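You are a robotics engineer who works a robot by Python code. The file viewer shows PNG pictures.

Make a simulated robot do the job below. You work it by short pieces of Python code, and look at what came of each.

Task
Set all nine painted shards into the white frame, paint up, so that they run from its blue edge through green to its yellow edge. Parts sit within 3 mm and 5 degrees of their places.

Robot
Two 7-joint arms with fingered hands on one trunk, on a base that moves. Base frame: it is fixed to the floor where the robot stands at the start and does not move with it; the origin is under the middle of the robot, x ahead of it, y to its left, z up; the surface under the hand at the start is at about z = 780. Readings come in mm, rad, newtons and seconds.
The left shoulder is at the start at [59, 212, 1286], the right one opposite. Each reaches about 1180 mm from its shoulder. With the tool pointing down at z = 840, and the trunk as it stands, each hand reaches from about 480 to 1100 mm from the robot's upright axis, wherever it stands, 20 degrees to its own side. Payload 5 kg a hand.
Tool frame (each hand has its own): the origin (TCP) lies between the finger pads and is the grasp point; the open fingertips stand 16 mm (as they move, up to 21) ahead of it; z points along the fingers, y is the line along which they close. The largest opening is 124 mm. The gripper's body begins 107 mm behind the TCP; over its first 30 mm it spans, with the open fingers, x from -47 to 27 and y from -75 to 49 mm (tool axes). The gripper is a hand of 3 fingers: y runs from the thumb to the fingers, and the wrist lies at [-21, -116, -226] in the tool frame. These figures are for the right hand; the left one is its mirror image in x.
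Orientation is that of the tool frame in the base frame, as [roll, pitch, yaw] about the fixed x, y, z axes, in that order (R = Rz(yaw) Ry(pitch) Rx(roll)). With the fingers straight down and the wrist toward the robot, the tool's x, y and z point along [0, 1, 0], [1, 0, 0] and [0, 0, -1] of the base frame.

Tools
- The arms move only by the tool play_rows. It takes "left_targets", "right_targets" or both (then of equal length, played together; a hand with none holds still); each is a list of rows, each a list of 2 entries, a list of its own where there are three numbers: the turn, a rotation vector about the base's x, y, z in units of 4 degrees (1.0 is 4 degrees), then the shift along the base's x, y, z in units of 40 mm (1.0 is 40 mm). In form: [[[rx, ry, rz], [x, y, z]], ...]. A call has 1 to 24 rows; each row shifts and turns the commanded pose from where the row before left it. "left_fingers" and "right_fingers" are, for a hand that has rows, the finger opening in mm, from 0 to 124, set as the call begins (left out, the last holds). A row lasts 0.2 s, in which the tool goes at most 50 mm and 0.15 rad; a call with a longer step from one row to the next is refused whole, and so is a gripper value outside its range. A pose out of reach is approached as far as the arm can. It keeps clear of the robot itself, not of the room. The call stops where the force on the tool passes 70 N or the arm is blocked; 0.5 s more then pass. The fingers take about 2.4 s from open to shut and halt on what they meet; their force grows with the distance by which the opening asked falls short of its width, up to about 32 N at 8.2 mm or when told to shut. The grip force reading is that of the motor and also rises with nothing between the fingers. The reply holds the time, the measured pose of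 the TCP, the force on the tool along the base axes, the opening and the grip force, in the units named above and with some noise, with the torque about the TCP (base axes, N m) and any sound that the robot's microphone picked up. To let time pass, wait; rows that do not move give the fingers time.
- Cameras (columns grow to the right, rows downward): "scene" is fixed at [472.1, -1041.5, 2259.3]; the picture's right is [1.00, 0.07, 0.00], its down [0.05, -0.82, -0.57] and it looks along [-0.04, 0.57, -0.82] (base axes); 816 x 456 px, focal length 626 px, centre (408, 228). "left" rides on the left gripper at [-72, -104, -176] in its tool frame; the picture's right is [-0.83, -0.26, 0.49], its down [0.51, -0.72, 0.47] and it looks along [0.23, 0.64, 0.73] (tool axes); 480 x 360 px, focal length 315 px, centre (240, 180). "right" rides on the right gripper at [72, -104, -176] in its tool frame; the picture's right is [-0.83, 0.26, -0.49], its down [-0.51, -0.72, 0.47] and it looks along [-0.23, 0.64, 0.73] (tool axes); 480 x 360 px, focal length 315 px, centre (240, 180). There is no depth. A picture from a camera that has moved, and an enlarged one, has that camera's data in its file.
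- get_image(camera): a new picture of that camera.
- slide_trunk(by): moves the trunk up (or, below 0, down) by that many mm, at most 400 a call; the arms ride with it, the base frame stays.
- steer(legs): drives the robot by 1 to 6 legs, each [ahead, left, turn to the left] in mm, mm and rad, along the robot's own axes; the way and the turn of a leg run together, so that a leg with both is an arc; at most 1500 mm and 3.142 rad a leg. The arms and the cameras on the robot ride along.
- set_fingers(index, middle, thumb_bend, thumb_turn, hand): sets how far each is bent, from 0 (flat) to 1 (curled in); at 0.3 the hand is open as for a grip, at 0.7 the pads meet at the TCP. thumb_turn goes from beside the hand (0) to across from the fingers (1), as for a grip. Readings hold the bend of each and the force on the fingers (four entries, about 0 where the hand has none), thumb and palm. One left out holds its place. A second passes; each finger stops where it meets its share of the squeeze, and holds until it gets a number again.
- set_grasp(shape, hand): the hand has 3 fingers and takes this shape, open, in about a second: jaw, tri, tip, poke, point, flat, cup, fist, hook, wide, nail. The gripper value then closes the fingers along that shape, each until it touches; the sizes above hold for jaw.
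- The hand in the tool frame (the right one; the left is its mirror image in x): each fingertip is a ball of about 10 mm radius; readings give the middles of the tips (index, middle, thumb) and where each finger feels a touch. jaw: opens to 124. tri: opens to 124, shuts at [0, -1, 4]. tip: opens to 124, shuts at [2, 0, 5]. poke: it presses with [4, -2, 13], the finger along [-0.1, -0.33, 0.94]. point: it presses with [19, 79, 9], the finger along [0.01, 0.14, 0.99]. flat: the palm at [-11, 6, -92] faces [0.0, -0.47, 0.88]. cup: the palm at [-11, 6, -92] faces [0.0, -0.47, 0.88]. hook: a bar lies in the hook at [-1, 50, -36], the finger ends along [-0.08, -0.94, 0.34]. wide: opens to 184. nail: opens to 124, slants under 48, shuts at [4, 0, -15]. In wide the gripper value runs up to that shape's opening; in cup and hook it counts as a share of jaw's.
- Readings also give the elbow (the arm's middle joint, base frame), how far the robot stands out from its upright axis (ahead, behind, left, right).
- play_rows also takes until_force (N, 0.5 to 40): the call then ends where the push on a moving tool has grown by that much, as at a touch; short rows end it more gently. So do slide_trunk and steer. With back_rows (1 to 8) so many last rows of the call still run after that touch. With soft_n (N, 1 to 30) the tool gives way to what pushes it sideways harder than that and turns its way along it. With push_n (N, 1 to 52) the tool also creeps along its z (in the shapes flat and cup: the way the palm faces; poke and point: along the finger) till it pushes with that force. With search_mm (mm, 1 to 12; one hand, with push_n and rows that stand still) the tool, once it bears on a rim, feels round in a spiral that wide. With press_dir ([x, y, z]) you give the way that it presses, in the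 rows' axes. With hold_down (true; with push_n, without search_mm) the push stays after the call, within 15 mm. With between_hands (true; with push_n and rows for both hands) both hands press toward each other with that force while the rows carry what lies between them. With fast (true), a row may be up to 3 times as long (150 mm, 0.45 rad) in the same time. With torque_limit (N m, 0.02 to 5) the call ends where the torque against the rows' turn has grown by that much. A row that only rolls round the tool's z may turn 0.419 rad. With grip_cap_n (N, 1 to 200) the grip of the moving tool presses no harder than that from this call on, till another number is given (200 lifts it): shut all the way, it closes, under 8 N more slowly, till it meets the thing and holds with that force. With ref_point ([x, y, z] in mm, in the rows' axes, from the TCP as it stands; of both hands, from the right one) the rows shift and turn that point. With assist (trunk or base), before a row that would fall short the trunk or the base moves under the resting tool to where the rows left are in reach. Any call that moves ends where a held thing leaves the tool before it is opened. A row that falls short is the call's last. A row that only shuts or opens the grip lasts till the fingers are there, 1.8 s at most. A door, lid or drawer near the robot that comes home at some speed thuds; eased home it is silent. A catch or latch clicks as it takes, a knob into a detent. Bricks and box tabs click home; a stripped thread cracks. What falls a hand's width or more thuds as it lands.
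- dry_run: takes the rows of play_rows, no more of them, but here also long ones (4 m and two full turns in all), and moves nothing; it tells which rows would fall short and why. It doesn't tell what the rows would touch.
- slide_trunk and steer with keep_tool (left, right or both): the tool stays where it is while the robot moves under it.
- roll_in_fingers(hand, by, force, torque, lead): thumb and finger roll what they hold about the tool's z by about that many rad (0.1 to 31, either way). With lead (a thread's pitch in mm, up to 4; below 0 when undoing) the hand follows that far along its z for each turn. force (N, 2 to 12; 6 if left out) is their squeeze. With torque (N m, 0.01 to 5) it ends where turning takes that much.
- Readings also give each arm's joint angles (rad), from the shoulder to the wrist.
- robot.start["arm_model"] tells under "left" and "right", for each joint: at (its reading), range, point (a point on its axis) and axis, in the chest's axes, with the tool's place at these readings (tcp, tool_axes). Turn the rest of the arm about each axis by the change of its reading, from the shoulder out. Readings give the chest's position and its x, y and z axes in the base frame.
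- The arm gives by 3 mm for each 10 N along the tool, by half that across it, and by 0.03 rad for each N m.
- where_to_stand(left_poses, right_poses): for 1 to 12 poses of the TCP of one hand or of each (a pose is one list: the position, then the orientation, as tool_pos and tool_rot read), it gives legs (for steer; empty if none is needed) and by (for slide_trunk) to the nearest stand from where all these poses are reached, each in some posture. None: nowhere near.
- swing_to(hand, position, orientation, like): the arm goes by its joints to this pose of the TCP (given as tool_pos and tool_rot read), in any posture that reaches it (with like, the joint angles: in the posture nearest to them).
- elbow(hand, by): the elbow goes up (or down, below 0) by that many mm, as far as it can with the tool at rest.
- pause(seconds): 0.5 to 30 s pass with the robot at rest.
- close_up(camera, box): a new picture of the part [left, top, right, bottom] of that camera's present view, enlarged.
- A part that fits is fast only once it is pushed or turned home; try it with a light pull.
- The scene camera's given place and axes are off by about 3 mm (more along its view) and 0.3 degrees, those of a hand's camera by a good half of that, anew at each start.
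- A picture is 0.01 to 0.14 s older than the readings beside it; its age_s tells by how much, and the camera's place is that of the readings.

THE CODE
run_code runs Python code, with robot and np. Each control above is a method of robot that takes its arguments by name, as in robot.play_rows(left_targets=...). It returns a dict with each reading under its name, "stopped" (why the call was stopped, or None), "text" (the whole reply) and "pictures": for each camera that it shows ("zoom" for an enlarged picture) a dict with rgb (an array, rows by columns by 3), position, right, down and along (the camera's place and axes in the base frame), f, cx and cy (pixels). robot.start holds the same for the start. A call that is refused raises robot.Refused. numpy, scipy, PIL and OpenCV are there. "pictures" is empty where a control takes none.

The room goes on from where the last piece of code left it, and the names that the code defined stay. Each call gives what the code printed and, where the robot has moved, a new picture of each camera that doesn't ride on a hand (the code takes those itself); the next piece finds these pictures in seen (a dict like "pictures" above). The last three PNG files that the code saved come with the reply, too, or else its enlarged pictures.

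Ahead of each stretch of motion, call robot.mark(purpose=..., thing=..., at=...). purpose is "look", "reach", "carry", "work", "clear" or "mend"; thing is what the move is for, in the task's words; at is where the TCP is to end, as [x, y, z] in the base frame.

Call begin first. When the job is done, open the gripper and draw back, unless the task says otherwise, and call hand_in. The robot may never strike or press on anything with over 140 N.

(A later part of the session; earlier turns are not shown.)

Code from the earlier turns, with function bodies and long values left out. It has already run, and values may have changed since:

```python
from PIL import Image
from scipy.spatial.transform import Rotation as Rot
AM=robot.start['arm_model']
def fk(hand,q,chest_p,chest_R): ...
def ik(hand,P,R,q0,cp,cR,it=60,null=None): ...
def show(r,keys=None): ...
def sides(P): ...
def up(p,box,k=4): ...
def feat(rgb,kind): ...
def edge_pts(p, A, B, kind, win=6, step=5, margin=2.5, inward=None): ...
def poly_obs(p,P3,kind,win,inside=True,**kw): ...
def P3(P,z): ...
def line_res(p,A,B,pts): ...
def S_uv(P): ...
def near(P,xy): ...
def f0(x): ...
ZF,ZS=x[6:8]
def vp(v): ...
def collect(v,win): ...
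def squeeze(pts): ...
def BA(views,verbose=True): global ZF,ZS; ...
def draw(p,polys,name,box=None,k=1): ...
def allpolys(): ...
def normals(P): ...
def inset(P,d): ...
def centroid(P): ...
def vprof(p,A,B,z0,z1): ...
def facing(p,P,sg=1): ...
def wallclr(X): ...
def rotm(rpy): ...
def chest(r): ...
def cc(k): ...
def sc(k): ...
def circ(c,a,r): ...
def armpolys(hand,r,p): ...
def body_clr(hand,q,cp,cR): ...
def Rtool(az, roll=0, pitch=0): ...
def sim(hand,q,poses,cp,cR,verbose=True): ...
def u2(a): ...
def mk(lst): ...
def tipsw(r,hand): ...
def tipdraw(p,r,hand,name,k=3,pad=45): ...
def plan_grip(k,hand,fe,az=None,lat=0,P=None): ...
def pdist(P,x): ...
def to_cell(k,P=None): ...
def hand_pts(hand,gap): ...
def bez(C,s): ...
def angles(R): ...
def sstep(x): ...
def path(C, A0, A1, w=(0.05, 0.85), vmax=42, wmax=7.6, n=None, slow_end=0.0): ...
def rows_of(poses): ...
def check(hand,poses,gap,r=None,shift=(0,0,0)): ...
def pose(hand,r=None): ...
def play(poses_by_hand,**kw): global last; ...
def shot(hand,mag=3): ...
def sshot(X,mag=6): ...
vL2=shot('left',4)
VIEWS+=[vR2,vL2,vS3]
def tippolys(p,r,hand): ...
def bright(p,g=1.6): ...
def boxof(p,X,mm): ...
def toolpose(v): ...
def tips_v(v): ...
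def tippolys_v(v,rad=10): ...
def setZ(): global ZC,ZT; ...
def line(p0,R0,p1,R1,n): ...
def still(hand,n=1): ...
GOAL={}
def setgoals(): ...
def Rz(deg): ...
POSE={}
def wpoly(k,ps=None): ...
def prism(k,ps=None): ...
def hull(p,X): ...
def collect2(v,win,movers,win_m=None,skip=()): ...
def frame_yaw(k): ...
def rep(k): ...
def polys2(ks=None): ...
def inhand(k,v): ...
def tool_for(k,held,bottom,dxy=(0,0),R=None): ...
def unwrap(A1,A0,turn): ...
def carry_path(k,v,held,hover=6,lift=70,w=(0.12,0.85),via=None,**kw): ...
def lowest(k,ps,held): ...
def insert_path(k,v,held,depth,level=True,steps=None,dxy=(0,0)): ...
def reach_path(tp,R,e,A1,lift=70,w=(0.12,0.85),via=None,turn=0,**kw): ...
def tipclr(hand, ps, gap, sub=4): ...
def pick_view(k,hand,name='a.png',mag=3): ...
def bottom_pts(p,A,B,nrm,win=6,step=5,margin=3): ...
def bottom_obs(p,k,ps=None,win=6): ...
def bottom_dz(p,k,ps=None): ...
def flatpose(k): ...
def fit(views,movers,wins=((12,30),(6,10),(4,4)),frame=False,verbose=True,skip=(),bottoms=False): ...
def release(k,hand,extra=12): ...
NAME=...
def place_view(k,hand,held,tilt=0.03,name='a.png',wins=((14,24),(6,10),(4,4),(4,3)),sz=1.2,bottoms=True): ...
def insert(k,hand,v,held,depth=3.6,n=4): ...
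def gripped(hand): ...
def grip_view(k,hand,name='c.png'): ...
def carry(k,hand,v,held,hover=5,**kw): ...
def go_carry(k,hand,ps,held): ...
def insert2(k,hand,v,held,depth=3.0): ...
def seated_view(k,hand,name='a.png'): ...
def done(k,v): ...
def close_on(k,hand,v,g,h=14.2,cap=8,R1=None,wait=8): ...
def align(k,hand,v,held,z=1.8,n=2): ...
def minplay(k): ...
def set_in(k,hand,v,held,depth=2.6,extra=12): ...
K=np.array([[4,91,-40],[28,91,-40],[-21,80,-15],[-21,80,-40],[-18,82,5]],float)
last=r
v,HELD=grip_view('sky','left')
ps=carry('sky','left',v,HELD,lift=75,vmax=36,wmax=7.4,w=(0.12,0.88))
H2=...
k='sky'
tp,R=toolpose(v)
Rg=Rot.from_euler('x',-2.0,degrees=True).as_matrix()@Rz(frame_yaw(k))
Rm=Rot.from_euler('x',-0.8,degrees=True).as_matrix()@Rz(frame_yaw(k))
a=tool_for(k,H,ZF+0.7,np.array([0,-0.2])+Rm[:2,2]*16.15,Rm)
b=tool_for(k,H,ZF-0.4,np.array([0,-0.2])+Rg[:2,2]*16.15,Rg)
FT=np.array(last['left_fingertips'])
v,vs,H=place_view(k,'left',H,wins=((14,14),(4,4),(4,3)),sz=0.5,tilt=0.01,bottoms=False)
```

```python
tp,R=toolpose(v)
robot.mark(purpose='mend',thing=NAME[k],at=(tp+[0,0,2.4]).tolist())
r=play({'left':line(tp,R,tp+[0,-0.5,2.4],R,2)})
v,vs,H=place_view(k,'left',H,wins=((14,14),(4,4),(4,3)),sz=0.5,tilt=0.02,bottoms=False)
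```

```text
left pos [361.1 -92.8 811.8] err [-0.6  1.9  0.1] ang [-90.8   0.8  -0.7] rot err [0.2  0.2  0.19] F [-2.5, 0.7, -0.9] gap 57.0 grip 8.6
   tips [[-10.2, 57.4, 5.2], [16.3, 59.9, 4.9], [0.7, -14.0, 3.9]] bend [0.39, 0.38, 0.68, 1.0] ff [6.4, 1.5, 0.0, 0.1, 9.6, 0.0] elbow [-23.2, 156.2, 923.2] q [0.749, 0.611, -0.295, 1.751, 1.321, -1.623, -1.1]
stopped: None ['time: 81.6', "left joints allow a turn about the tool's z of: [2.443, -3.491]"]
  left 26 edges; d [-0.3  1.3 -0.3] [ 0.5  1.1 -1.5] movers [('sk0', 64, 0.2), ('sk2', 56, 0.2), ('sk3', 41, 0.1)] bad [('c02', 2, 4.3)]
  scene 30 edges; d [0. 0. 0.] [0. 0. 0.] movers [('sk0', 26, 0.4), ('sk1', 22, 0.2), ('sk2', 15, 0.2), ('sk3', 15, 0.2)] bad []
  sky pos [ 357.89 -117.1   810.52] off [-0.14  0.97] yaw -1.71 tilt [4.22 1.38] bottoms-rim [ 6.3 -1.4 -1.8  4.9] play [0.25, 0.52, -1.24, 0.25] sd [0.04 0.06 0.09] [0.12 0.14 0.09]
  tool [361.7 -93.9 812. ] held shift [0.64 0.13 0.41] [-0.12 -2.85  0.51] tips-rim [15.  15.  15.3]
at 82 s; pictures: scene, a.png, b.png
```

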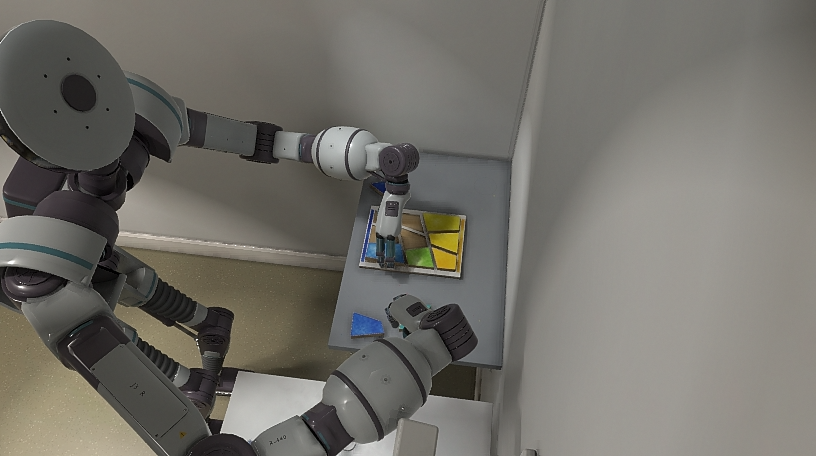

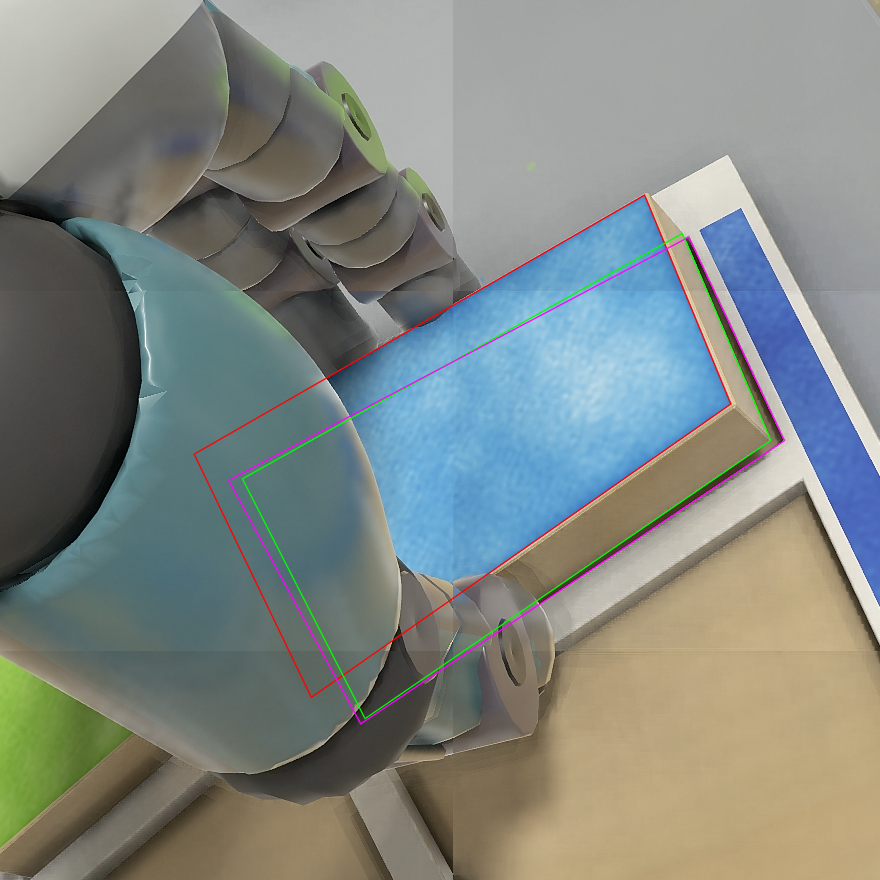

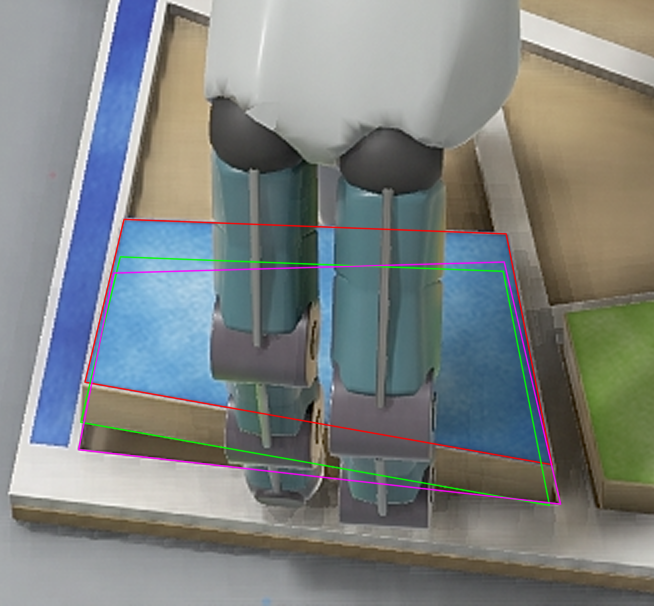

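```python
tp,R=toolpose(v); c=POSE[k][0]; Q=Rz(1.1); e=c+Q@(tp-c)+[-1.1,-0.7,-0.3]
robot.mark(purpose='mend',thing=NAME[k],at=e.tolist())
r=play({'left':line(tp,R,e,Q@R,2)+[(e,Q@R)]*2}); print(r.get('left_mean force'))
v,vs,H=place_view(k,'left',H,wins=((14,14),(4,4),(4,3)),sz=0.5,tilt=0.02,bottoms=False)
```

```text
left pos [359.8 -93.2 811.3] err [-0.4  1.3 -0.4] ang [-89.8   0.8  -0.6] rot err [ 0.09  0.12 -0.01] F [-0.4, 1.7, -0.3] gap 56.7 grip 8.8
   tips [[-9.0, 56.3, 6.2], [16.3, 59.9, 4.9], [2.5, -14.3, 3.3]] bend [0.39, 0.37, 0.68, 1.0] ff [5.7, 1.8, 0.0, 0.0, 10.1, 0.1] elbow [-24.9, 155.6, 926.1] q [0.74, 0.613, -0.291, 1.759, 1.314, -1.614, -1.08]
stopped: None ['time: 82.5', "left joints allow a turn about the tool's z of: [2.443, -3.491]"]
[-0.61, 1.74, -0.3]
  left 22 edges; d [-0.8  1.1  0.7] [ 1.   2.  -2.6] movers [('sk0', 64, 0.2), ('sk2', 56, 0.1), ('sk3', 41, 0.1)] bad [('c02', 2, 3.7)]
  scene 30 edges; d [0. 0. 0.] [0. 0. 0.] movers [('sk0', 25, 0.3), ('sk1', 22, 0.2), ('sk2', 16, 0.4), ('sk3', 15, 0.2)] bad []
  sky pos [ 357.6  -117.23  809.96] off [-0.18  0.96] yaw -1.70 tilt [3.34 0.96] bottoms-rim [ 4.7 -1.4 -1.6  3.7] play [0.25, 0.5, -1.24, 0.13] sd [0.04 0.06 0.09] [0.12 0.14 0.09]
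  tool [360.2 -94.  811.5] held shift [ 0.74 -0.04  0.03] [0.34 0.98 1.19] tips-rim [13.4 14.4 15.4]
at 83 s; pictures: scene, a.png, b.png
```

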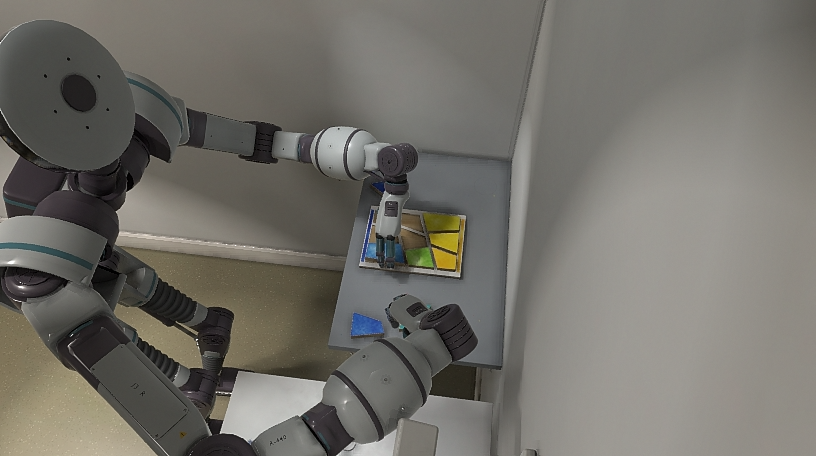

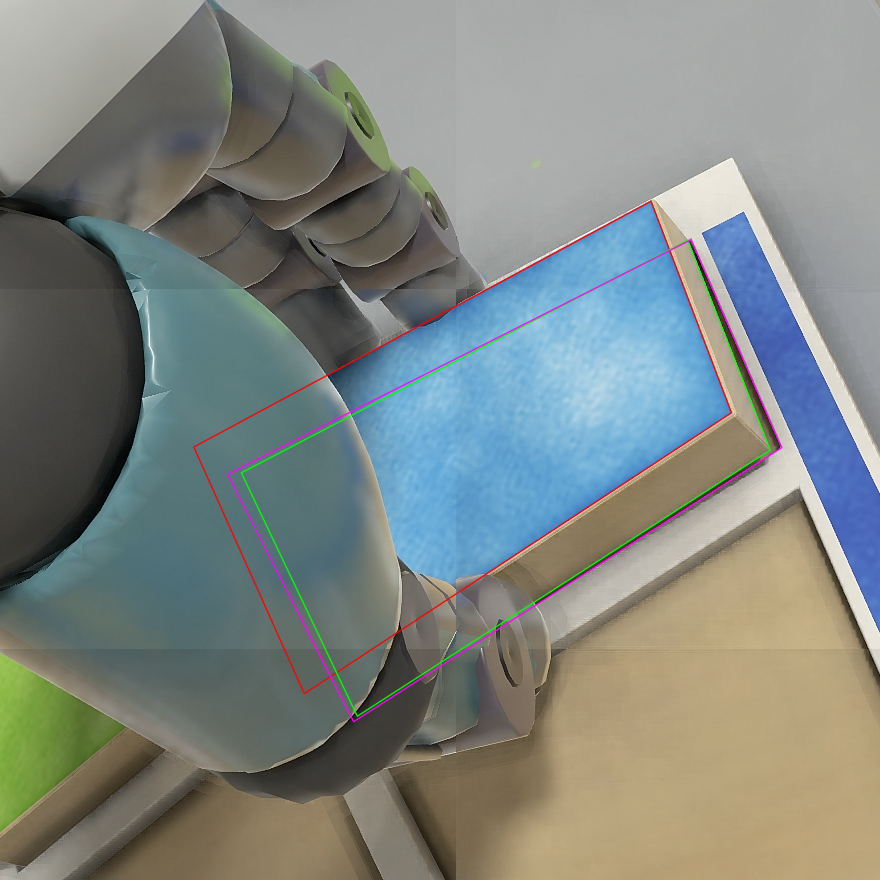

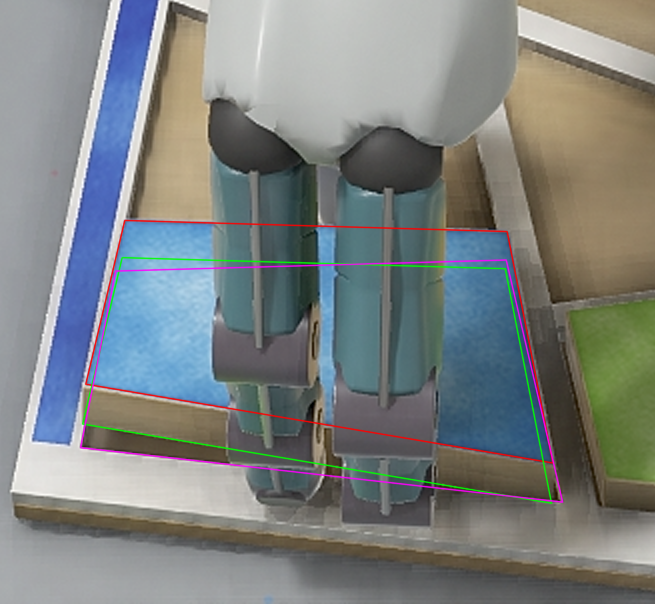

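```python
tp,R=toolpose(v); e=tp+[-0.5,0.9,6.0]
robot.mark(purpose='mend',thing=NAME[k],at=e.tolist())
r=play({'left':[(tp,R),(tp+[-0.5,0.9,0.5],R),(tp+[-0.5,0.9,3.5],R),(e,R),(e,R),(e,R)]}); print(r.get('left_mean force'))
v,vs,H=place_view(k,'left',H,wins=((14,24),(6,10),(4,4),(4,3)),sz=1.0,tilt=0.05,bottoms=False)
```

```text
left pos [359.7 -93.2 817.9] err [-0.  -0.1  0.4] ang [-89.9   0.8  -0.6] rot err [-0.01  0.01 -0.2 ] F [-0.2, -0.3, -0.9] gap 56.7 grip 8.5
   tips [[-10.5, 56.1, 6.4], [15.5, 61.3, 5.4], [3.4, -13.4, 3.0]] bend [0.39, 0.37, 0.68, 1.0] ff [6.1, 2.6, 0.0, 0.1, 8.6, 0.0] elbow [-26.4, 156.7, 924.6] q [0.745, 0.616, -0.288, 1.768, 1.321, -1.623, -1.075]
stopped: None ['time: 83.6', "left joints allow a turn about the tool's z of: [2.443, -3.491]"]
[0.33, -0.15, -0.42]
  left 25 edges; d [-1.8  0.6  1.1] [ 1.   2.2 -0.9] movers [('sk0', 61, 0.2), ('sk2', 55, 0.1), ('sk3', 41, 0.1)] bad []
  scene 31 edges; d [0. 0. 0.] [0. 0. 0.] movers [('sk0', 27, 0.3), ('sk1', 22, 0.2), ('sk2', 16, 0.3), ('sk3', 16, 0.4)] bad [('c00', 3, 1.3)]
  sky pos [ 358.03 -117.35  816.1 ] off [0.36 1.11] yaw -3.80 tilt [3.03 0.32] bottoms-rim [10.4  4.7  5.1  9.8] play [-1.71, -0.74, -2.94, -0.26] sd [0.05 0.06 0.09] [0.12 0.14 0.09]
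  tool [359.7 -93.9 817.7] held shift [0.99 0.26 0.07] [0.6  0.27 1.94] tips-rim [19.4 20.2 21.9]
at 84 s; pictures: scene, a.png, b.png
```

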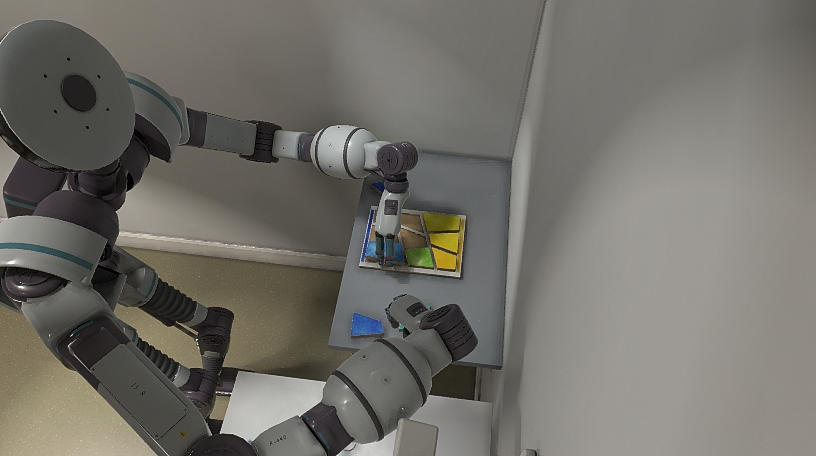

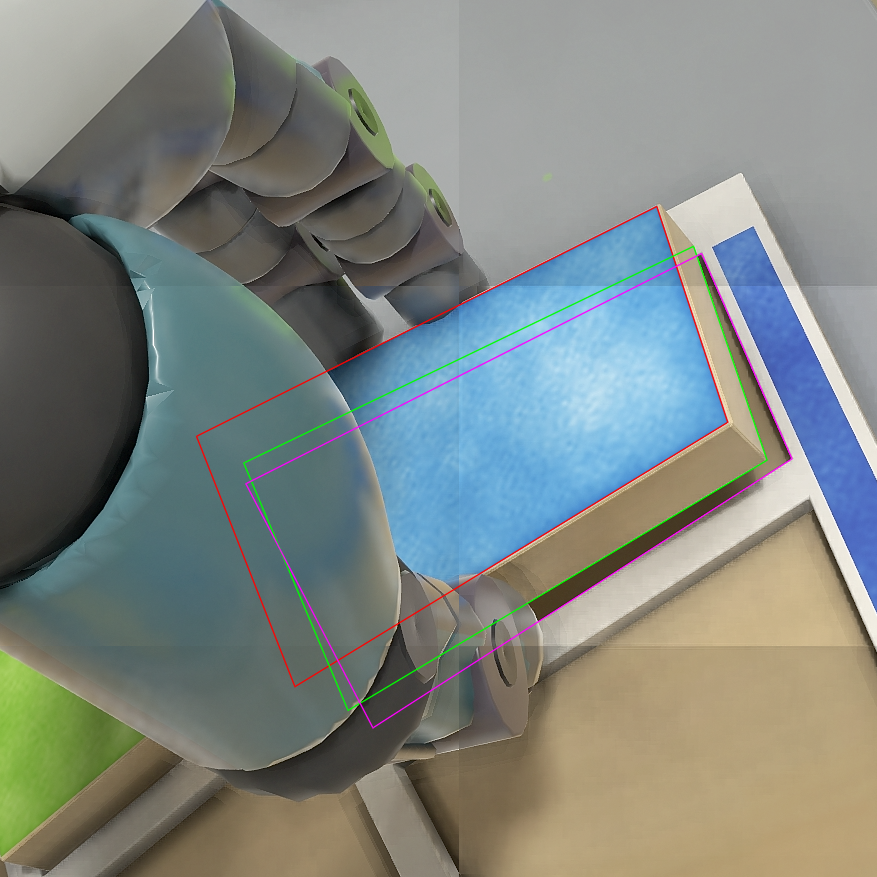

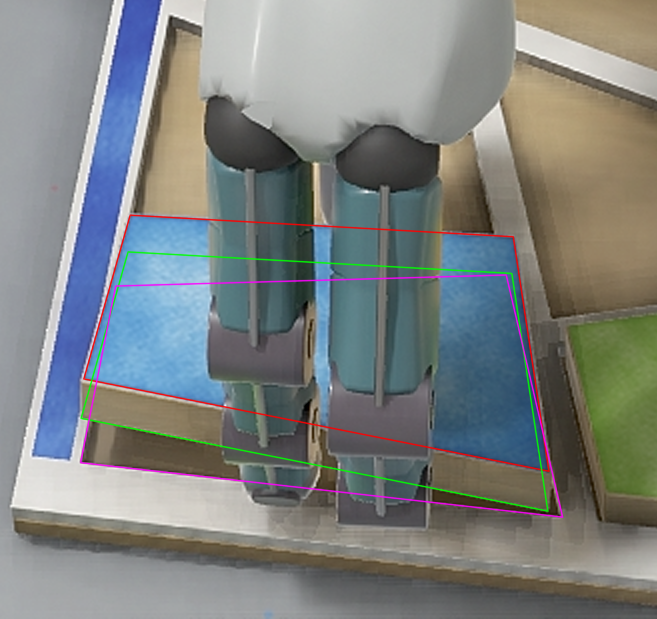

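```python
def tilted(k,held,bottom,tx,ty,dxy=(0,0)):
    Rg=Rot.from_rotvec(np.radians([-ty,tx,0])).as_matrix()@Rz(frame_yaw(k)); return tool_for(k,held,bottom,np.array(dxy)+Rg[:2,2]*16.15,Rg)
tp,R=toolpose(v); e,Re=tilted(k,H,ZF+3.2,0,2.5,(0,-0.1)); FT=np.array(last['left_fingertips']); print((e+FT@Re.T)[:,2]-ZF)
robot.mark(purpose='carry',thing=NAME[k],at=e.tolist())
r=play({'left':line(tp,R,e,Re,3)})
v,vs,H=place_view(k,'left',H,wins=((14,24),(6,10),(4,4),(4,3)),sz=1.0,tilt=0.03,bottoms=False)
```

```text
[16.10246087 18.31695897 16.57991557]
left pos [356.4 -93.3 812. ] err [-0.5  0.9 -0.7] ang [-86.1  -2.1  -3.1] rot err [-0.23 -0.03 -0.12] F [-0.1, -0.3, 0.6] gap 56.7 grip 8.6
   tips [[-10.5, 56.1, 6.4], [15.5, 61.3, 5.4], [3.4, -13.4, 3.0]] bend [0.39, 0.37, 0.68, 1.0] ff [6.1, 2.6, 0.0, 0.1, 8.6, 0.1] elbow [-48.7, 157.2, 916.4] q [0.677, 0.618, -0.239, 1.81, 1.307, -1.541, -1.068]
stopped: None ['time: 84.5', "left joints allow a turn about the tool's z of: [2.618, -3.491]"]
  left 27 edges; d [-1.2  1.6 -0.3] [-1.5  1.2 -3.1] movers [('sk0', 61, 0.3), ('sk2', 55, 0.1), ('sk3', 41, 0.2)] bad [('frame', 0, 1.5)]
  scene 32 edges; d [0. 0. 0.] [0. 0. 0.] movers [('sk0', 25, 0.4), ('sk1', 22, 0.2), ('sk2', 17, 0.4), ('sk3', 15, 0.3)] bad []
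  sky pos [ 356.77 -117.77  811.67] off [-0.09 -0.14] yaw -0.09 tilt [-0.03  2.69] bottoms-rim [4.  4.4 1.5 1.8] play [0.85, 1.15, 1.14, 0.92] sd [0.05 0.07 0.09] [0.12 0.14 0.09]
  tool [356.8 -94.2 812.4] held shift [-0.    0.02  0.02] [-0.   -0.01  0.05] tips-rim [16.  18.2 16.2]
at 85 s; pictures: scene, a.png, b.png
```

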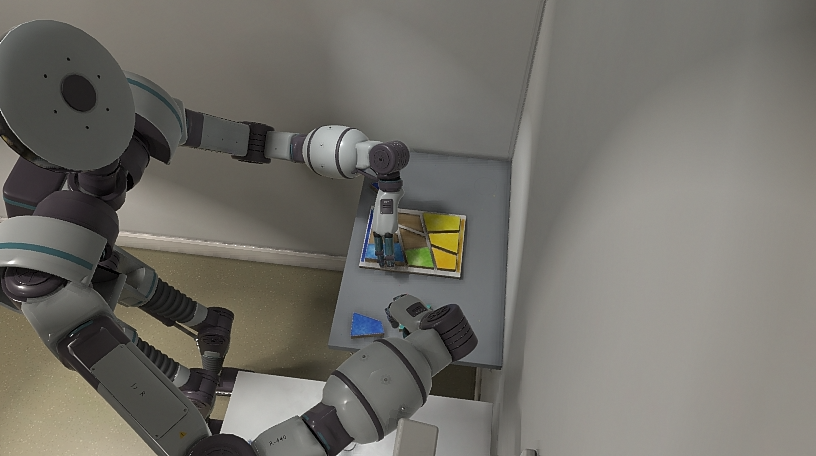

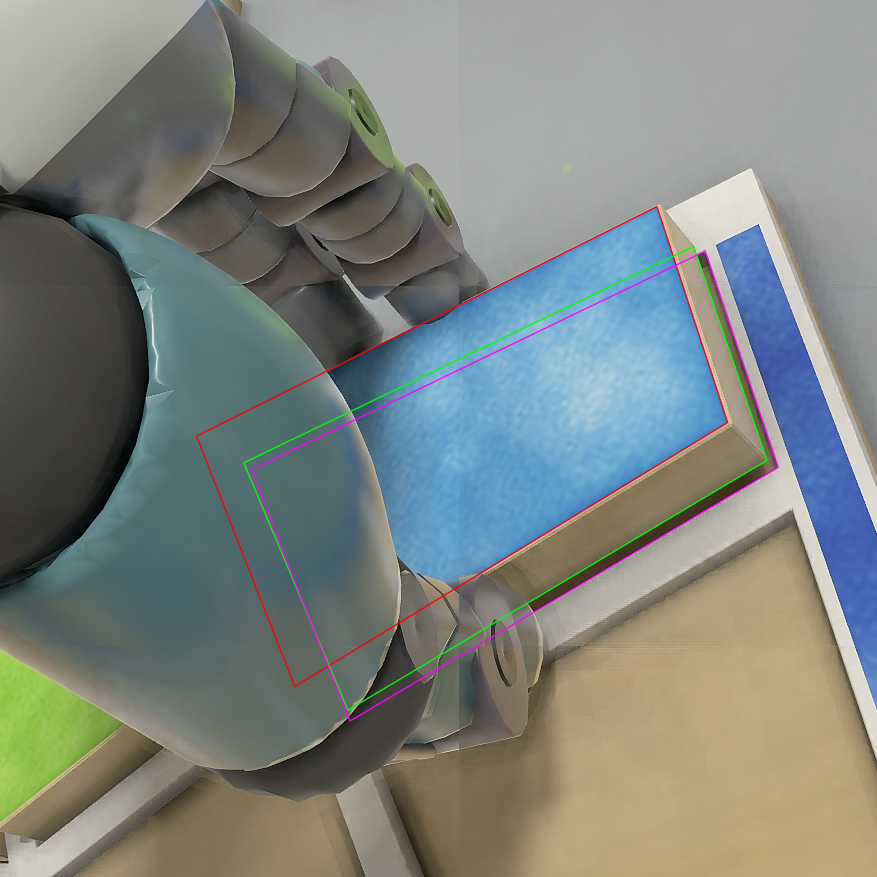

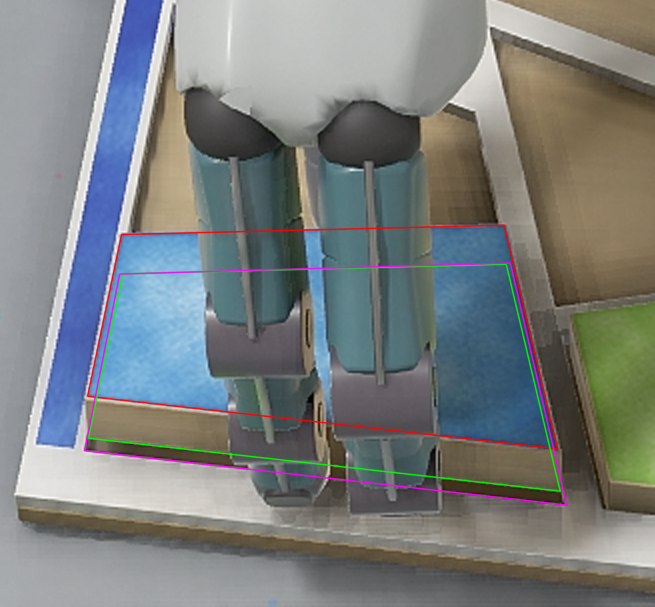

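```python
tp,R=toolpose(v); e=tp+[0.05,0.1,-2.9]
r=play({'left':line(tp,R,e,R,2)})
v,vs,H=place_view(k,'left',H,wins=((14,14),(4,4),(4,3)),sz=0.5,tilt=0.02,bottoms=False)
if minplay(k)>0.25:
    robot.mark(purpose='clear',thing=NAME[k],at=e.tolist())
    r=robot.set_fingers(index=0.345,middle=0.33,thumb_bend=0.62,hand='left'); last=r; show(r,['time','left_fing','left_bend','left_touch','left_force'])
    v,vs=seated_view(k,'left')
```

```text
left pos [356.4 -93.8 808.8] err [-0.5  0.3 -0.7] ang [-86.1  -2.1  -3.1] rot err [-0.05  0.01 -0.08] F [0.7, 0.5, -0.8] gap 56.7 grip 8.8
   tips [[-10.5, 56.1, 6.4], [15.5, 61.3, 5.4], [3.4, -13.4, 3.0]] bend [0.39, 0.37, 0.68, 1.0] ff [6.0, 2.6, 0.0, 0.0, 8.6, 0.1] elbow [-48.4, 158.8, 917.4] q [0.675, 0.618, -0.241, 1.806, 1.306, -1.538, -1.073]
stopped: None ['time: 85.2', "left joints allow a turn about the tool's z of: [2.618, -3.491]"]
  left 26 edges; d [-1.9  0.4  1.6] [-0.5  0.1 -2.3] movers [('sk0', 61, 0.2), ('sk2', 55, 0.1), ('sk3', 41, 0.1)] bad []
  scene 31 edges; d [0. 0. 0.] [0. 0. 0.] movers [('sk0', 25, 0.3), ('sk1', 22, 0.2), ('sk2', 17, 0.4), ('sk3', 15, 0.1)] bad []
  sky pos [ 357.27 -117.84  808.99] off [ 0.42 -0.22] yaw -0.10 tilt [-0.04  2.7 ] bottoms-rim [ 1.3  1.7 -1.2 -0.9] play [0.79, 0.68, 1.26, 1.43] sd [0.04 0.06 0.09] [0.12 0.14 0.09]
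  tool [357.4 -94.2 809.7] held shift [-0.03  0.    0.03] [-0.01 -0.02  0.01] tips-rim [13.3 15.5 13.5]
stopped: None
  time 86.5
  left_force [-0.1, -0.4, -0.6]
  left_finger_gap 75.4
  left_finger_force 0.1
  left_bend [0.33, 0.33, 0.49, 1.0]
  left_finger forces [0.1, 0.1, 0.0, 0.1, 0.0, 0.0]
  left_fingertips [[-8.6, 65.3, 4.8], [15.9, 66.2, 6.0], [1.8, -23.0, 2.4]]
  left 24 edges; d [-1.7  0.5  1.5] [-0.3 -0.1 -2.1] movers [('sk0', 73, 0.2), ('sk2', 68, 0.1), ('sk3', 40, 0.2)] bad []
  scene 31 edges; d [0. 0. 0.] [0. 0. 0.] movers [('sk0', 26, 0.2), ('sk1', 22, 0.3), ('sk2', 16, 0.3), ('sk3', 16, 0.2)] bad []
  sky pos [ 357.07 -117.68  803.88] off [0.28 0.6 ] yaw 0.08 tilt [-0.04  0.25] bottoms-rim [-4.8 -4.7 -5.  -5. ] play [1.6, 0.56, 0.42, 1.26] sd [0.05 0.06 0.09] [0.12 0.13 0.09]
  frame moved [-0.04 -0.01] -0.03
at 86 s; pictures: scene, a.png, b.png
```

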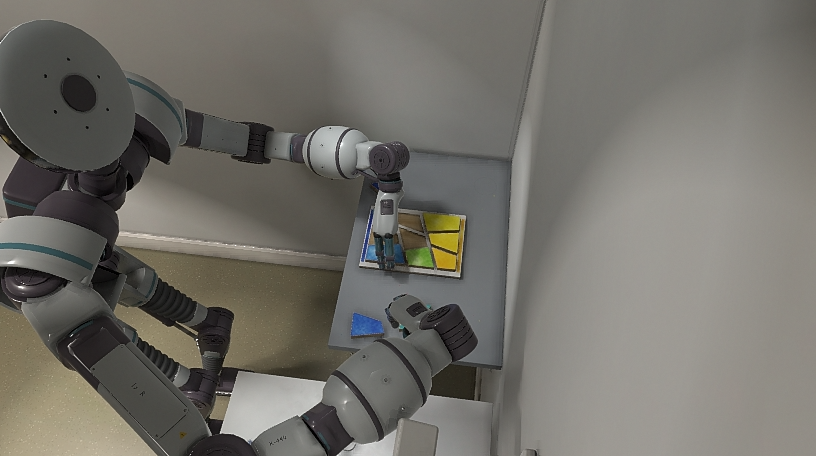

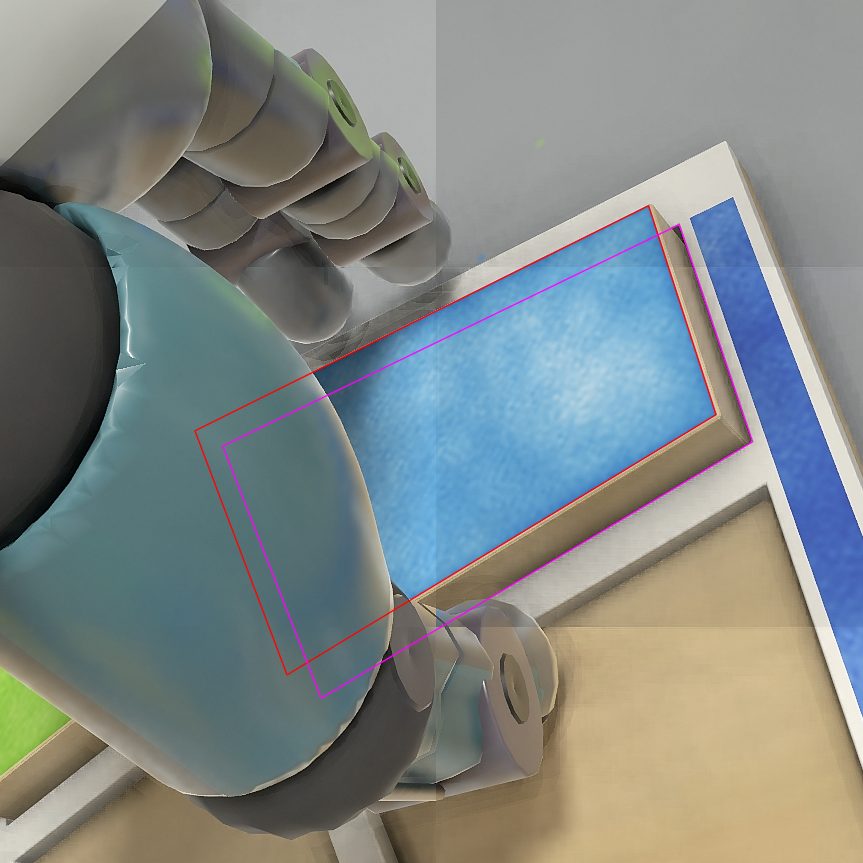

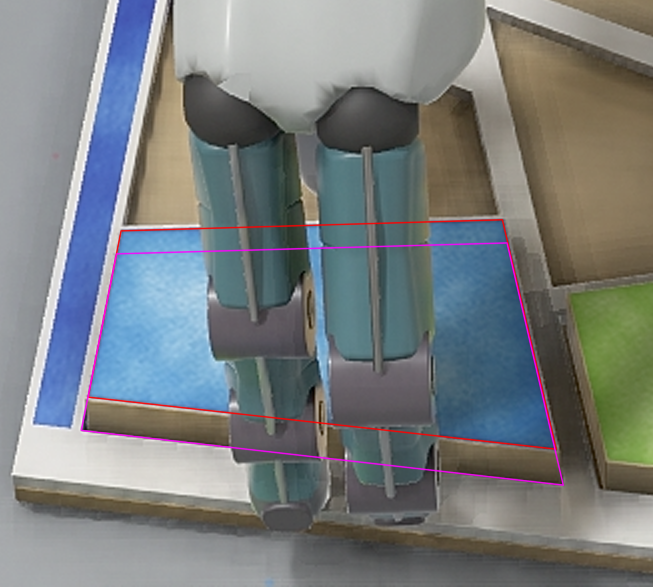

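```python
done('sky',v)
cp,cR=chest(last); q0=np.array(last['left_joint angles'])
def sc(k): return [*POSE[k][0][:2],800]
def cc(k): return [*GOAL[k],812]
for name,lst in [('navy first',[('navy',-58,0,-7),('blue',10,0,0),('teal',-22,0,0),('green',0,0,-7)]),('teal first',[('teal',-22,0,0),('navy',-58,0,-7),('blue',10,0,0),('green',0,0,-7)])]:
    print(name); sim('left',q0,mk(lst),cp,cR)
# best possible clearance over the elbow's swing at the two wall picks
def swing_scan(hand,P,R,q):
    out=[]; q,e,_=ik(hand,P,R,q,cp,cR); rg=np.array(AM[hand]['range'])
    for sg in (1,-1):
        qq=q.copy(); prev=None
        for i in range(14):
            p,r,pts,axs=fk(hand,qq,cp,cR); J=np.vstack([np.cross(axs,p-pts).T/300,axs.T]); n=np.linalg.svd(J)[2][-1]
            n=n*np.sign(n@prev) if prev is not None else n*sg*np.sign(n[1]); prev=n
            if i%2==0: out.append((pts[3].round().tolist(),body_clr(hand,qq,cp,cR),qq.round(2).tolist()))
            qq,e,_=ik(hand,P,R,qq+0.1*n,cp,cR)
            if e>2 or (np.abs(qq-rg.T).min()<0.025): break
    for o in sorted(out,key=lambda o:o[0][1]): print('   ',o)
print('navy'); swing_scan('left',np.array(sc('navy')),Rtool(-58,-7),q0)
print('green'); swing_scan('left',np.array(sc('green')),Rtool(0,-7),np.array([0.45,0.4,0.4,1.9,0.4,-1.45,-0.4]))
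```

```text
left 24 edges; d [-1.7  0.5  1.5] [-0.3 -0.1 -2.1] movers [('sk0', 73, 0.7), ('sk2', 68, 0.2), ('sk3', 39, 0.1)] bad []
  scene 31 edges; d [0. 0. 0.] [0. 0. 0.] movers [('sk0', 26, 0.0), ('sk1', 22, 0.3), ('sk2', 16, 0.3), ('sk3', 16, 0.2)] bad []
  sky pos [ 357.07 -117.68  803.78] off [0.27 0.66] yaw 0.09 tilt [-0.    0.04] bottoms-rim [-5.  -4.9 -5.  -5. ] play [1.65, 0.55, 0.36, 1.25] sd [0.04 0.05 0.04] [0.05 0.05 0.09]
navy first
  navy err 0 elbow [-161.  228.  946.] {'el': 7, 'bul': -13, 'wr': 14, 'cam': 107} [ 0.38  0.77  0.12  1.81  1.25 -1.33 -0.96]
  navy> err 0 elbow [ -45. -160.  832.] {'el': 15, 'bul': 0, 'wr': 30, 'cam': 131} [ 0.63 -0.11  0.09  1.91 -0.88 -1.99  0.97]
  blue err 0 elbow [-147. -174.  813.] {'el': 402, 'bul': 354, 'wr': 301, 'cam': 246} [ 0.42 -0.1  -0.46  2.09 -0.44 -1.59  0.48]
  blue> err 0 elbow [-157.   -0.  820.] {'el': 241, 'bul': 244, 'wr': 285, 'cam': 410} [ 0.39  0.23  0.01  2.18  0.12 -1.53  0.21]
  teal err 0 elbow [-24. -83. 837.] {'el': 244, 'bul': 250, 'wr': 285, 'cam': 345} [ 0.68  0.08 -0.34  1.85  0.18 -1.44  0.02]
  teal> err 0 elbow [ 31. 154. 952.] {'el': 69, 'bul': 68, 'wr': 103, 'cam': 131} [ 0.9   0.6  -0.25  1.46  1.34 -1.82 -1.47]
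  green err 0 elbow [-187.  147.  880.] {'el': 40, 'bul': 2, 'wr': 12, 'cam': 114} [ 0.32  0.54  0.37  1.91  0.56 -1.32 -0.17]
  green> err 0 elbow [-12. 144. 920.] {'el': 58, 'bul': 22, 'wr': 24, 'cam': 147} [ 0.76  0.57 -0.22  1.69  1.19 -1.52 -1.12]
teal first
  teal err 0 elbow [-12. -49. 845.] {'el': 73, 'bul': 133, 'wr': 206, 'cam': 267} [ 0.71  0.16 -0.42  1.85  0.23 -1.43  0.11]
  teal> err 0 elbow [ 31. 174. 969.] {'el': 49, 'bul': 59, 'wr': 103, 'cam': 131} [ 0.92  0.66 -0.34  1.46  1.41 -1.76 -1.46]
  navy err 0 elbow [-162.  235.  952.] {'el': 1, 'bul': -16, 'wr': 14, 'cam': 106} [ 0.38  0.79  0.11  1.81  1.26 -1.31 -0.96]
  navy> err 0 elbow [ -45. -160.  832.] {'el': 8, 'bul': -3, 'wr': 30, 'cam': 131} [ 0.63 -0.11  0.09  1.91 -0.88 -1.99  0.97]
  blue err 0 elbow [-147. -174.  813.] {'el': 402, 'bul': 354, 'wr': 301, 'cam': 246} [ 0.42 -0.1  -0.46  2.09 -0.44 -1.59  0.48]
  blue> err 0 elbow [-157.   -0.  820.] {'el': 241, 'bul': 244, 'wr': 285, 'cam': 410} [ 0.39  0.23  0.01  2.18  0.12 -1.53  0.21]
  green err 0 elbow [-188.  149.  881.] {'el': 87, 'bul': 19, 'wr': 17, 'cam': 140} [ 0.32  0.54  0.36  1.91  0.56 -1.32 -0.16]
  green> err 0 elbow [-12. 146. 921.] {'el': 56, 'bul': 21, 'wr': 24, 'cam': 147} [ 0.77  0.58 -0.22  1.69  1.2  -1.52 -1.12]
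navy
    ([-62.0, -2.0, 837.0], {'el': 231, 'bul': 80, 'wr': 12, 'cam': 107}, [0.61, 0.19, 0.57, 1.81, 0.73, -1.89, -1.33])
    ([-86.0, 37.0, 841.0], {'el': 193, 'bul': 65, 'wr': 13, 'cam': 107}, [0.56, 0.27, 0.49, 1.81, 0.83, -1.82, -1.25])
    ([-109.0, 78.0, 852.0], {'el': 154, 'bul': 48, 'wr': 13, 'cam': 107}, [0.51, 0.37, 0.42, 1.81, 0.93, -1.73, -1.17])
    ([-128.0, 119.0, 868.0], {'el': 114, 'bul': 32, 'wr': 13, 'cam': 107}, [0.47, 0.47, 0.34, 1.81, 1.02, -1.63, -1.11])
    ([-144.0, 160.0, 891.0], {'el': 74, 'bul': 15, 'wr': 13, 'cam': 107}, [0.43, 0.58, 0.26, 1.81, 1.11, -1.53, -1.05])
    ([-155.0, 199.0, 920.0], {'el': 35, 'bul': -1, 'wr': 14, 'cam': 107}, [0.4, 0.69, 0.19, 1.81, 1.19, -1.42, -1.0])
    ([-162.0, 236.0, 954.0], {'el': 0, 'bul': -16, 'wr': 14, 'cam': 107}, [0.37, 0.8, 0.1, 1.81, 1.26, -1.3, -0.96])
    ([-162.0, 236.0, 954.0], {'el': 0, 'bul': -16, 'wr': 14, 'cam': 107}, [0.37, 0.8, 0.1, 1.81, 1.26, -1.3, -0.96])
    ([-164.0, 269.0, 991.0], {'el': -31, 'bul': -30, 'wr': 14, 'cam': 107}, [0.36, 0.91, 0.02, 1.81, 1.34, -1.19, -0.92])
    ([-161.0, 296.0, 1030.0], {'el': -57, 'bul': -42, 'wr': 14, 'cam': 107}, [0.37, 1.02, -0.08, 1.81, 1.41, -1.08, -0.9])
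    ([-154.0, 318.0, 1069.0], {'el': -76, 'bul': -51, 'wr': 14, 'cam': 107}, [0.4, 1.12, -0.19, 1.81, 1.48, -0.97, -0.88])
    ([-145.0, 333.0, 1105.0], {'el': -89, 'bul': -57, 'wr': 14, 'cam': 107}, [0.46, 1.2, -0.32, 1.81, 1.54, -0.87, -0.87])
    ([-136.0, 343.0, 1134.0], {'el': -97, 'bul': -62, 'wr': 14, 'cam': 107}, [0.54, 1.27, -0.46, 1.81, 1.59, -0.8, -0.87])
    ([-127.0, 349.0, 1156.0], {'el': -101, 'bul': -64, 'wr': 14, 'cam': 107}, [0.64, 1.31, -0.61, 1.81, 1.64, -0.74, -0.88])
green
    ([40.0, -150.0, 868.0], {'el': 377, 'bul': 138, 'wr': 13, 'cam': 140}, [0.86, -0.15, 0.99, 1.91, 0.02, -1.6, -1.06])
    ([6.0, -122.0, 849.0], {'el': 349, 'bul': 127, 'wr': 12, 'cam': 140}, [0.77, -0.08, 0.89, 1.91, 0.1, -1.6, -0.95])
    ([-29.0, -89.0, 835.0], {'el': 317, 'bul': 114, 'wr': 11, 'cam': 140}, [0.69, -0.01, 0.8, 1.91, 0.17, -1.58, -0.83])
    ([-62.0, -53.0, 827.0], {'el': 282, 'bul': 100, 'wr': 11, 'cam': 140}, [0.61, 0.07, 0.72, 1.91, 0.25, -1.56, -0.71])
    ([-95.0, -13.0, 826.0], {'el': 244, 'bul': 84, 'wr': 11, 'cam': 140}, [0.54, 0.16, 0.64, 1.91, 0.32, -1.52, -0.59])
    ([-125.0, 29.0, 831.0], {'el': 203, 'bul': 68, 'wr': 12, 'cam': 140}, [0.48, 0.25, 0.56, 1.91, 0.39, -1.48, -0.48])
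    ([-151.0, 73.0, 844.0], {'el': 161, 'bul': 50, 'wr': 14, 'cam': 140}, [0.41, 0.35, 0.49, 1.91, 0.46, -1.43, -0.36])
    ([-151.0, 73.0, 844.0], {'el': 161, 'bul': 50, 'wr': 14, 'cam': 140}, [0.41, 0.35, 0.49, 1.91, 0.46, -1.43, -0.36])
    ([-174.0, 117.0, 863.0], {'el': 119, 'bul': 32, 'wr': 16, 'cam': 140}, [0.36, 0.46, 0.41, 1.91, 0.52, -1.37, -0.25])
    ([-192.0, 160.0, 889.0], {'el': 76, 'bul': 15, 'wr': 18, 'cam': 140}, [0.31, 0.57, 0.35, 1.91, 0.57, -1.3, -0.13])
    ([-205.0, 202.0, 921.0], {'el': 36, 'bul': -2, 'wr': 19, 'cam': 140}, [0.26, 0.69, 0.28, 1.91, 0.62, -1.23, -0.02])
    ([-213.0, 241.0, 958.0], {'el': -2, 'bul': -18, 'wr': 18, 'cam': 140}, [0.22, 0.8, 0.21, 1.91, 0.66, -1.15, 0.09])
    ([-214.0, 275.0, 999.0], {'el': -35, 'bul': -32, 'wr': 16, 'cam': 140}, [0.19, 0.92, 0.14, 1.91, 0.69, -1.07, 0.2])
    ([-210.0, 305.0, 1044.0], {'el': -62, 'bul': -45, 'wr': 14, 'cam': 140}, [0.17, 1.04, 0.07, 1.91, 0.72, -0.99, 0.31])
at 86 s; pictures: none, as the robot has not moved
```

```python
def longrows(p0,A0,stops,m=3):
    ps=[(np.array(p0,float),Rtool(*A0))]; A0=np.array(A0,float)
    for P,A in stops:
        a=ps[-1][0]
        for s in np.linspace(0,1,m+1)[1:]: ps.append((a+(np.array(P)-a)*s,Rtool(*(A0+(np.array(A)-A0)*s))))
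        A0=np.array(A,float)
    return rows_of(ps)
tp,R=toolpose(v)
for az in (81,86):
    d=robot.dry_run(left_targets=longrows(tp,angles(R),[(np.array(sc('navy')),(-58,-7,-0.5)),(np.array(cc('navy')),(az,-7,-0.5))],m=6)); print(az,d['text'])
for az in (-58,-54,-62):
  for lat in (0,3):
    g=plan_grip('navy','left',2,az,lat); print(az,lat,g['xy'].round(1),g['gap'].round(1),g['ys'].round(1),g['margins'],[body_clr('left',ik('left',np.r_[g['xy'],799],Rtool(az,ro,-0.5),[0.51,0.37,0.42,1.81,0.93,-1.73,-1.17],cp,cR)[0],cp,cR)['wr'] for ro in (-7,-9)])
print('place posture'); swing_scan('left',np.array(cc('navy')),Rtool(81,-7),np.array([0.63,-0.11,0.09,1.91,-0.88,-1.95,0.97]))
# wall corner from two views
pl=vp(vL2); ps_=vp(VIEWS[0]); Image.fromarray(np.r_[up(bright(pl),[700,340,1000,540],3),up(ps_,[950,0,1250,200],3)]).save('a.png')
def cornerline(xy): return np.array([[*xy,780.],[*xy,900.]])
im=[]
for p,box in ((bright(pl),[700,340,1000,540]),(ps_,[950,0,1250,200])):
    draw(p,[(cornerline((716,259)),(255,0,0)),(cornerline((722,265)),(0,255,0))],'t.png',box,3); im.append(np.array(Image.open('t.png')))
Image.fromarray(np.concatenate(im,0)).save('a.png')
```

```text
81 every row is in reach
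left fingertips at the last pose, as now bent (base frame): [[362.0, 71.0, 805.0], [337.0, 75.0, 808.0], [338.0, -17.0, 808.0]]
86 every row is in reach
left fingertips at the last pose, as now bent (base frame): [[356.0, 72.0, 805.0], [331.0, 75.0, 808.0], [340.0, -17.0, 808.0]]
-58 0 [342.3 118.7] 52.7 [ 36.1  36.3 -36.3] [(9, 39), (32, 16), (36, 37)] [13, 17]
-58 3 [345.  119.9] 51.8 [ 35.7  35.9 -35.9] [(12, 36), (35, 13), (33, 40)] [11, 16]
-54 0 [342.5 118.6] 54.6 [ 35.5  37.3 -37.3] [(12, 36), (35, 13), (38, 34)] [18, 23]
-54 3 [345.3 119.8] 53.8 [ 35.1  36.9 -36.9] [(15, 33), (38, 10), (35, 37)] [17, 22]
-62 0 [342.4 118.1] 52.5 [ 36.2  34.8 -36.2] [(6, 42), (30, 18), (33, 39)] [8, 12]
-62 3 [345.2 119.3] 51.7 [ 35.8  34.4 -35.8] [(9, 39), (33, 15), (30, 42)] [7, 11]
place posture
    ([-45.0, -247.0, 851.0], {'el': 476, 'bul': 378, 'wr': 302, 'cam': 249}, [0.65, -0.31, 0.25, 1.94, -1.03, -1.76, 0.77])
    ([-51.0, -202.0, 837.0], {'el': 434, 'bul': 359, 'wr': 302, 'cam': 249}, [0.62, -0.21, 0.16, 1.94, -0.94, -1.86, 0.83])
    ([-55.0, -155.0, 828.0], {'el': 392, 'bul': 340, 'wr': 304, 'cam': 249}, [0.61, -0.1, 0.08, 1.94, -0.85, -1.95, 0.91])
    ([-55.0, -155.0, 828.0], {'el': 392, 'bul': 340, 'wr': 304, 'cam': 249}, [0.61, -0.1, 0.08, 1.94, -0.85, -1.95, 0.91])
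at 86 s; pictures: scene, t.png, a.png
```

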